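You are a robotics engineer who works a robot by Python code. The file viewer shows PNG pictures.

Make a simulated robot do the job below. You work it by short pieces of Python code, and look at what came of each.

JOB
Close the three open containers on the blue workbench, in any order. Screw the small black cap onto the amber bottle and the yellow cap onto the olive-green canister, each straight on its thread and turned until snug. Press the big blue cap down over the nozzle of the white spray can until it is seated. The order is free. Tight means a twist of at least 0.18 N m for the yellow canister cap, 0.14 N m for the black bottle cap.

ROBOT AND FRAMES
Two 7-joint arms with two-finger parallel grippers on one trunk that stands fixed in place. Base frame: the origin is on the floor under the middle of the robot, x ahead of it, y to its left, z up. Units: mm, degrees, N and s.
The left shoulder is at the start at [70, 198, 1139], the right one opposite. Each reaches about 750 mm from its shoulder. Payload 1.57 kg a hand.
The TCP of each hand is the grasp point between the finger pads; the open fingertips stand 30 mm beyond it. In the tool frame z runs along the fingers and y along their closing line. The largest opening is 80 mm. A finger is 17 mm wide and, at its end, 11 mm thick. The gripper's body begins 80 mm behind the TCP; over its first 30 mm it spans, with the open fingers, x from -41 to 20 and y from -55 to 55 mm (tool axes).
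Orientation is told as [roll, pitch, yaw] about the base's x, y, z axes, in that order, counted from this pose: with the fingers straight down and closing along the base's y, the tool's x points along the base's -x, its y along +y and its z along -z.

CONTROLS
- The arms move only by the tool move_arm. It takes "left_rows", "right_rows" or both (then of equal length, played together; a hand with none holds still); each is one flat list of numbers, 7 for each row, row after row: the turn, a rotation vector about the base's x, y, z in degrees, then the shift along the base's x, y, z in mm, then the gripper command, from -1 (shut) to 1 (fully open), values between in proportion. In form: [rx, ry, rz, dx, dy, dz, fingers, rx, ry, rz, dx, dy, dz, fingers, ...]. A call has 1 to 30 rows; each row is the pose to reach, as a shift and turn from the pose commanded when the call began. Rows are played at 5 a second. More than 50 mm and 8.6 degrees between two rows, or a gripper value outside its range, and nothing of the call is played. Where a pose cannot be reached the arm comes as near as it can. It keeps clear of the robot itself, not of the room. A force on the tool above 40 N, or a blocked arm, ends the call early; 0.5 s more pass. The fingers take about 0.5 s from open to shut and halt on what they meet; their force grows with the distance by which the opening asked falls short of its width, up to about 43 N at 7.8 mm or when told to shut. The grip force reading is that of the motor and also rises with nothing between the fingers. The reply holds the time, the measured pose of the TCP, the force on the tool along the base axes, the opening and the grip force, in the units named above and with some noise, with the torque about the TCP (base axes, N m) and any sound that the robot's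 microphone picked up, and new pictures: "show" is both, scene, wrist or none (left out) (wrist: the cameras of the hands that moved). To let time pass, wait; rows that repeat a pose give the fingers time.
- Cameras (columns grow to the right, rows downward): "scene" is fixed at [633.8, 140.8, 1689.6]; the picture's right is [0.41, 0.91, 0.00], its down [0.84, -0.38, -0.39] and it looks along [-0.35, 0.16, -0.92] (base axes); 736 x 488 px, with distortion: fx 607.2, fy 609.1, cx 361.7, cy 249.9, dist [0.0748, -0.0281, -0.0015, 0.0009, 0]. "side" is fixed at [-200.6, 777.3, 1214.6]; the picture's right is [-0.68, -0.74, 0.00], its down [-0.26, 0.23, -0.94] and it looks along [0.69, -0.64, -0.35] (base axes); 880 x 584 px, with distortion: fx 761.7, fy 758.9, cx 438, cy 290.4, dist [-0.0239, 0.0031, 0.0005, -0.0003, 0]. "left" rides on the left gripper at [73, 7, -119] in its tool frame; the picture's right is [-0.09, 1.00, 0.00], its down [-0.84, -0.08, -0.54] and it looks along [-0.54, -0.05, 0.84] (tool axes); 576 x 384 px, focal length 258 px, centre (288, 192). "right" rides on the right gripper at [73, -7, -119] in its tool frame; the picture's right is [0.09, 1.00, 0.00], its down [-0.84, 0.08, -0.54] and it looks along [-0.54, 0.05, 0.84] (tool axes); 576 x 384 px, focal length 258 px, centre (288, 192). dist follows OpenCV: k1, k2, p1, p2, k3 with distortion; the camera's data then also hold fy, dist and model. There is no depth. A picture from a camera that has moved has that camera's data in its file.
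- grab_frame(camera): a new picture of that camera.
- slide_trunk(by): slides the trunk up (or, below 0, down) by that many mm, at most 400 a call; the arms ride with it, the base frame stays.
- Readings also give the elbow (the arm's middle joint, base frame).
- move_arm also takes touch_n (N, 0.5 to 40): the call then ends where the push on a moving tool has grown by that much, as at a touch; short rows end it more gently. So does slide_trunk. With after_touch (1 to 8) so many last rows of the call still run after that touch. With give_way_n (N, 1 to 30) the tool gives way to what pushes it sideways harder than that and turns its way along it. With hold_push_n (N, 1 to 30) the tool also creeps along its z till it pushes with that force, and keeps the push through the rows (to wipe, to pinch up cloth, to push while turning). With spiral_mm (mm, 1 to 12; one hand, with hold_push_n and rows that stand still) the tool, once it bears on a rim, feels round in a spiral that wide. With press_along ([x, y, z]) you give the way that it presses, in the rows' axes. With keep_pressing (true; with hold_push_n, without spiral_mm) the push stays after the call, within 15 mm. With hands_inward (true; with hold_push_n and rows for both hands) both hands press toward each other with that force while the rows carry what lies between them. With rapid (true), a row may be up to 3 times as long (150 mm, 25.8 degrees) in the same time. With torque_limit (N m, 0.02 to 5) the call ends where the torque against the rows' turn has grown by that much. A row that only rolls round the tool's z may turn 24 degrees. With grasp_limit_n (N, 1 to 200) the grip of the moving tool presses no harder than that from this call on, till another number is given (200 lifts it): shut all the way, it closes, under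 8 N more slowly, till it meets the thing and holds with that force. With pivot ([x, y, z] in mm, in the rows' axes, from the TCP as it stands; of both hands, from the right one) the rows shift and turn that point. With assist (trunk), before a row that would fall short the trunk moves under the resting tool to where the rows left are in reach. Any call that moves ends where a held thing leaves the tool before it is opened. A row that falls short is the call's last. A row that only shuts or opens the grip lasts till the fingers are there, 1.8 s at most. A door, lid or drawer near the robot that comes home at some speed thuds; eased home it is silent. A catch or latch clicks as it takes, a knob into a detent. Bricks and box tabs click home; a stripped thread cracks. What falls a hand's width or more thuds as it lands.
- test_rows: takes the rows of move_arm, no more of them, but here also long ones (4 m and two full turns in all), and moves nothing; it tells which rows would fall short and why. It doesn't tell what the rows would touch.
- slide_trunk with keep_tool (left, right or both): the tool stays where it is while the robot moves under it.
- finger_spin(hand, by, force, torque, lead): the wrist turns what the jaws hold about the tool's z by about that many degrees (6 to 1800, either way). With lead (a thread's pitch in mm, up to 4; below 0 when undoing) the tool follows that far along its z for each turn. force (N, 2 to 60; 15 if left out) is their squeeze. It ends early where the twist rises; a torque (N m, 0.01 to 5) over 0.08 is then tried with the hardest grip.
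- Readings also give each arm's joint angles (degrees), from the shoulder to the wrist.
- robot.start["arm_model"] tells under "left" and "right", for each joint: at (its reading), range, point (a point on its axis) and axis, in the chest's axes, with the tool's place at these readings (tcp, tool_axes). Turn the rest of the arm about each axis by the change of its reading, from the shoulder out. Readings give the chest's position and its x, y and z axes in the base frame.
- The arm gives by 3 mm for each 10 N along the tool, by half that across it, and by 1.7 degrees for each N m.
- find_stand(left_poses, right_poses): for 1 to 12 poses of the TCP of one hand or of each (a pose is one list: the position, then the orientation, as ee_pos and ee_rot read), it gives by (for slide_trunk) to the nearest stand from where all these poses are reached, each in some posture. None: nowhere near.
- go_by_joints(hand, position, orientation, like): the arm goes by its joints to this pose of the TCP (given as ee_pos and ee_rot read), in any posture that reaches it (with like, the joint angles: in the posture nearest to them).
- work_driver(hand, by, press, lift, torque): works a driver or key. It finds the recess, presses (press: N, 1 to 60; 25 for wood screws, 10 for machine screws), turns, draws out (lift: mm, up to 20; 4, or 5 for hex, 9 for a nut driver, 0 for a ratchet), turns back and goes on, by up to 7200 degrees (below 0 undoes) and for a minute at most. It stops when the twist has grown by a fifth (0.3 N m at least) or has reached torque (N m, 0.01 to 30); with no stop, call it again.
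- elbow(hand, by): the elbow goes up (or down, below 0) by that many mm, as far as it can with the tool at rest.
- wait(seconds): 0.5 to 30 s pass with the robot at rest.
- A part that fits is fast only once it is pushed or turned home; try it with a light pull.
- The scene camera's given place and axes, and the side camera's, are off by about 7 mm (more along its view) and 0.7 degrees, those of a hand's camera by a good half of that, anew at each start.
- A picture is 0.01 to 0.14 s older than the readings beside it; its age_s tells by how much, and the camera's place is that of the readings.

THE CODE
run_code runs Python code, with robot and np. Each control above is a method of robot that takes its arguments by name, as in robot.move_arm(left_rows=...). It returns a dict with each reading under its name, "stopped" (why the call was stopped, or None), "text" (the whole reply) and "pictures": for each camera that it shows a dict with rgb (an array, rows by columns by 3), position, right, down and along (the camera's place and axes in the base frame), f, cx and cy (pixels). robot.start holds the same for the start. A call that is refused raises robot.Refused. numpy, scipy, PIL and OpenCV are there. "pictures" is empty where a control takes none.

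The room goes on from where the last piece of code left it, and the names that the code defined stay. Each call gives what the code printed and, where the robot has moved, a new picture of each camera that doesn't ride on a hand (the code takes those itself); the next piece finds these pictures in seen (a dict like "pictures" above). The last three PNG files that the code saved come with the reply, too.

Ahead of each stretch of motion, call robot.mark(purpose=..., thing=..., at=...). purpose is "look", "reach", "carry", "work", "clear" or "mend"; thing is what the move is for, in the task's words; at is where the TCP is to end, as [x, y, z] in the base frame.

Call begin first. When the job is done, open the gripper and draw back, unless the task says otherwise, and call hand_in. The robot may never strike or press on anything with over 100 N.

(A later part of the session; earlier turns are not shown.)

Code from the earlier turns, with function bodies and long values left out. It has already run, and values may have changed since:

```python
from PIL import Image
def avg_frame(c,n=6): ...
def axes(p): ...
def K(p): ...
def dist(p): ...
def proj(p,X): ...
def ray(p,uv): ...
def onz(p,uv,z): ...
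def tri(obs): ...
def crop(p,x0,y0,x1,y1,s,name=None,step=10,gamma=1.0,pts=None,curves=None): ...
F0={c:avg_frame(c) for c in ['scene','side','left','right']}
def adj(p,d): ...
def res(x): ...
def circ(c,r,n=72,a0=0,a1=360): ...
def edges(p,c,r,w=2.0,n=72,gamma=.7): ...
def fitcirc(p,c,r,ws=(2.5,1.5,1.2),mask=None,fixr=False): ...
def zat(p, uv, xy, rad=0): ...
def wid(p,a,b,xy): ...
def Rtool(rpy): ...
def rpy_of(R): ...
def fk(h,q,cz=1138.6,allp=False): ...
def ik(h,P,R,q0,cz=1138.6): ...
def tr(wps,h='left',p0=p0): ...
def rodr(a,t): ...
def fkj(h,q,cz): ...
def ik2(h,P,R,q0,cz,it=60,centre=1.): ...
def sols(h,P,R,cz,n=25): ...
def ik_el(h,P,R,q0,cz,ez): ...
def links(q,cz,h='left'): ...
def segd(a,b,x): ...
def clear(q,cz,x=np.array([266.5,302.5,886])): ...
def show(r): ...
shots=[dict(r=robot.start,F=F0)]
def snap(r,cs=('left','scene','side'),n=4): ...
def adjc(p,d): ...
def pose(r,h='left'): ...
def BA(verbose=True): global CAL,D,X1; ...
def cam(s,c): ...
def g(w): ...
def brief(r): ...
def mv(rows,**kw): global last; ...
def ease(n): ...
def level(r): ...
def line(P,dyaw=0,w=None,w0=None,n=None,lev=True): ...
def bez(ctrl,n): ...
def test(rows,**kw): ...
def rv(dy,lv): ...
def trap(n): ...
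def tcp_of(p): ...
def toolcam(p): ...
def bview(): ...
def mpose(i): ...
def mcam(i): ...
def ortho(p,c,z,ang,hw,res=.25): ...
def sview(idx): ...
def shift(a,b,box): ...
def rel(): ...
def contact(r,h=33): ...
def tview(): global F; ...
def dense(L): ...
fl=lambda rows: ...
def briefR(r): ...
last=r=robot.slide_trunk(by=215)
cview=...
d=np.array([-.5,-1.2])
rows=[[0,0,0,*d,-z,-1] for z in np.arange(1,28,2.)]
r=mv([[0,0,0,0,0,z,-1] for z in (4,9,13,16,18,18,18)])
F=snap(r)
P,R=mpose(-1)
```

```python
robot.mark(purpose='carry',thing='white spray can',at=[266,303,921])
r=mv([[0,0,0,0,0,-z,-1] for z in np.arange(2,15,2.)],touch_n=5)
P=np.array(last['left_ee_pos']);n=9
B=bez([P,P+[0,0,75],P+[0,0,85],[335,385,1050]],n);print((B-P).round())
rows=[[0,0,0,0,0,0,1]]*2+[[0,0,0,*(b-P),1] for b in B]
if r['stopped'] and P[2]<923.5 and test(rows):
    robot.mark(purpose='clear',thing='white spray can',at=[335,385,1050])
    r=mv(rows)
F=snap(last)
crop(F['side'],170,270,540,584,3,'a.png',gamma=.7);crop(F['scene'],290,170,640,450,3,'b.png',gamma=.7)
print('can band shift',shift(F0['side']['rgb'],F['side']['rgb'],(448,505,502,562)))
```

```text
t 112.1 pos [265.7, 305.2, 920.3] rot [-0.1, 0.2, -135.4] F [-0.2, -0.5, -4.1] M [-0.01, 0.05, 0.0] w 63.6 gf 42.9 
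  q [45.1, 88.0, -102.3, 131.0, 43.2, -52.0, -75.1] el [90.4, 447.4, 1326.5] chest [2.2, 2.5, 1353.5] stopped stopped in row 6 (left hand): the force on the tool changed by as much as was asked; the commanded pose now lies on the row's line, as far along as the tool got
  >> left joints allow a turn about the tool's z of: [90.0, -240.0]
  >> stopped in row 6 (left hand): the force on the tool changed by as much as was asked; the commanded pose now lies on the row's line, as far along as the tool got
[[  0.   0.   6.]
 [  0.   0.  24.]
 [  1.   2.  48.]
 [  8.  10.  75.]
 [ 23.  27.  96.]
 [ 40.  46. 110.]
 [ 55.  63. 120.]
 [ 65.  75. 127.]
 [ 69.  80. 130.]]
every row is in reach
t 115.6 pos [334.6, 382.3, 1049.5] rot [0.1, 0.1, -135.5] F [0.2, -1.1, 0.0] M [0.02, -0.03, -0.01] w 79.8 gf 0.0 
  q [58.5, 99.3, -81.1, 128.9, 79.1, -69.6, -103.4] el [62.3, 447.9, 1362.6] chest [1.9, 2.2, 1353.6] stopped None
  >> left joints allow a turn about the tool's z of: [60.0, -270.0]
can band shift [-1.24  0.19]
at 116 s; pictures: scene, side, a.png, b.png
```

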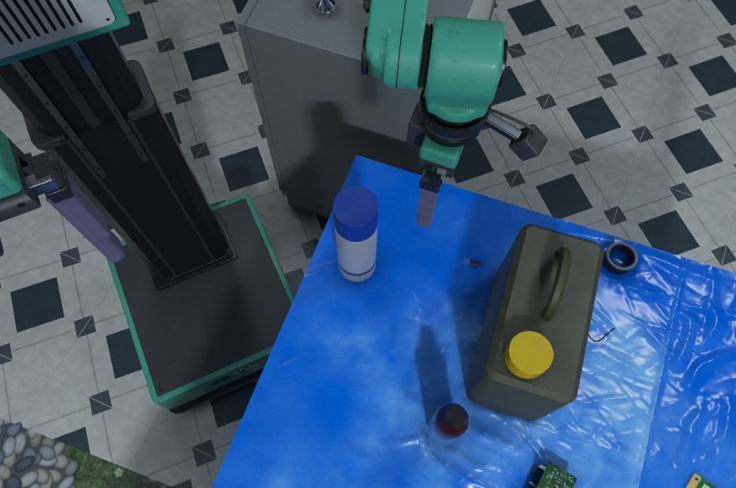

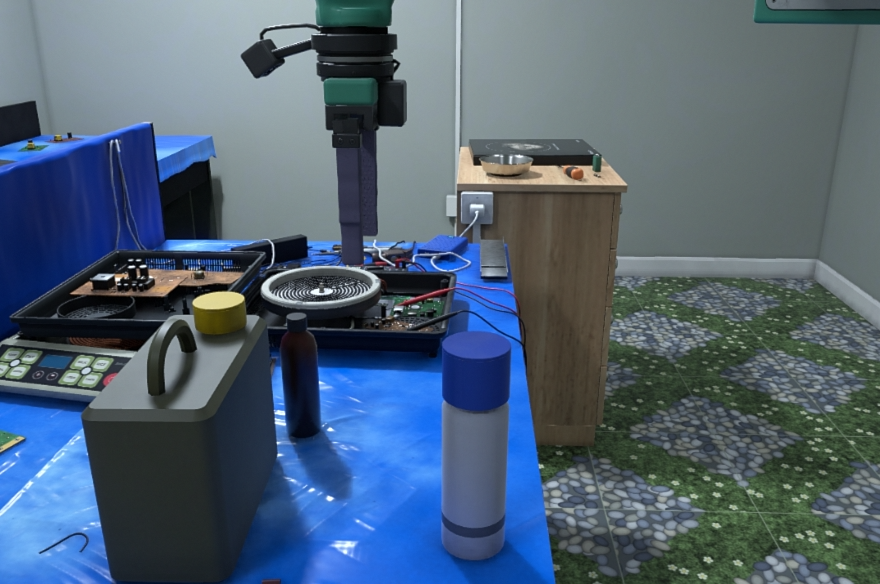

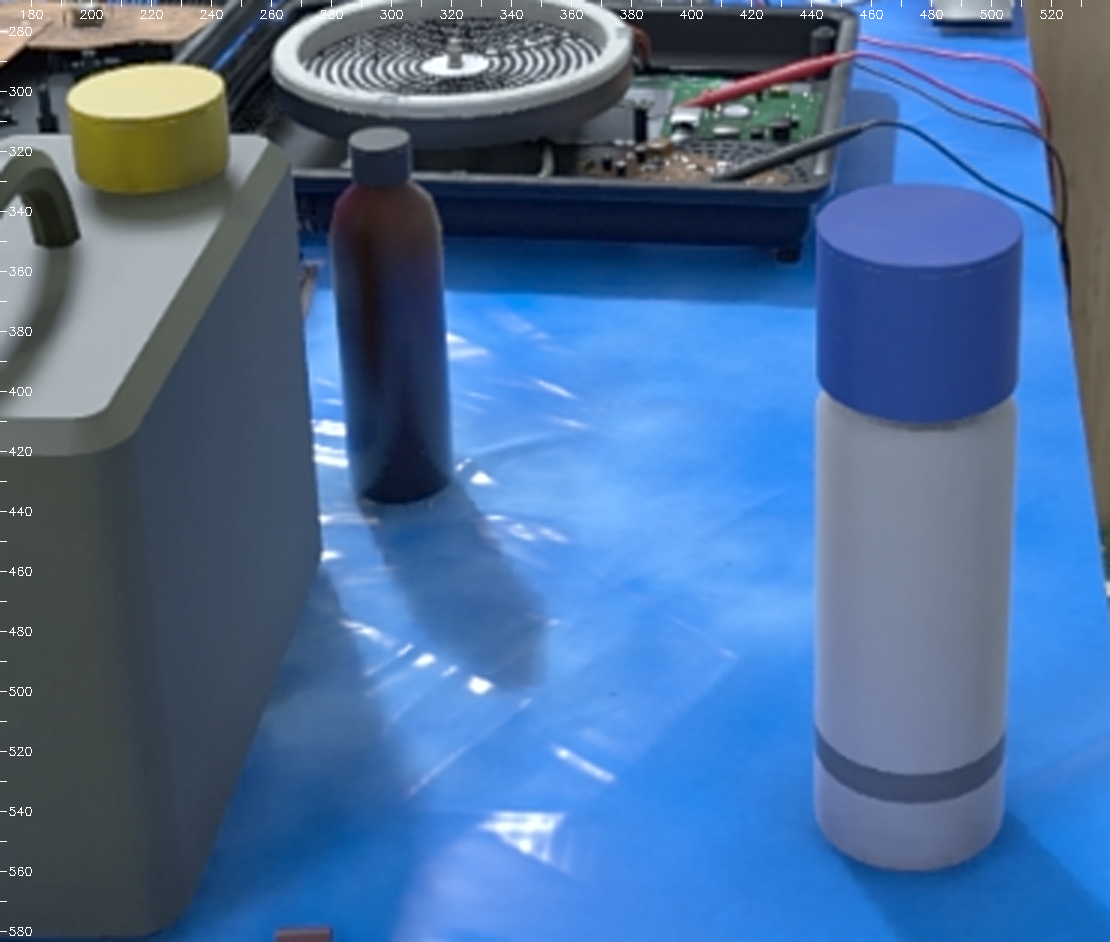

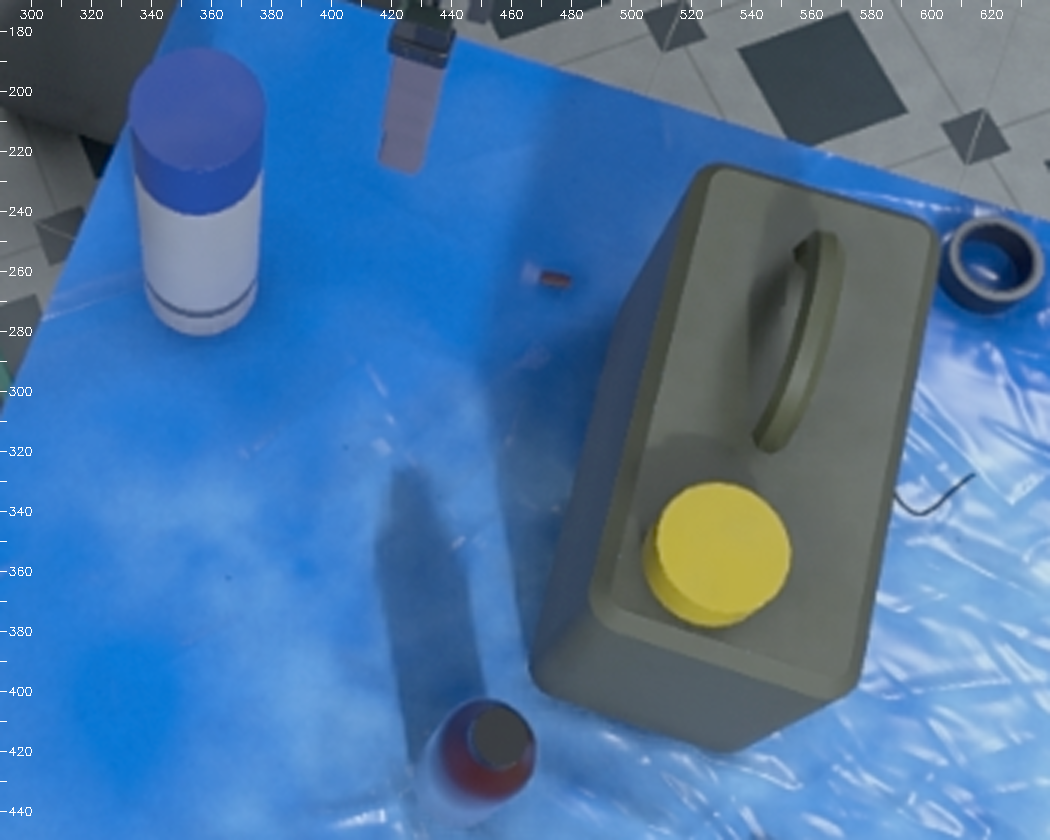

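Request:
hand_in()

```text
Handed in.
```

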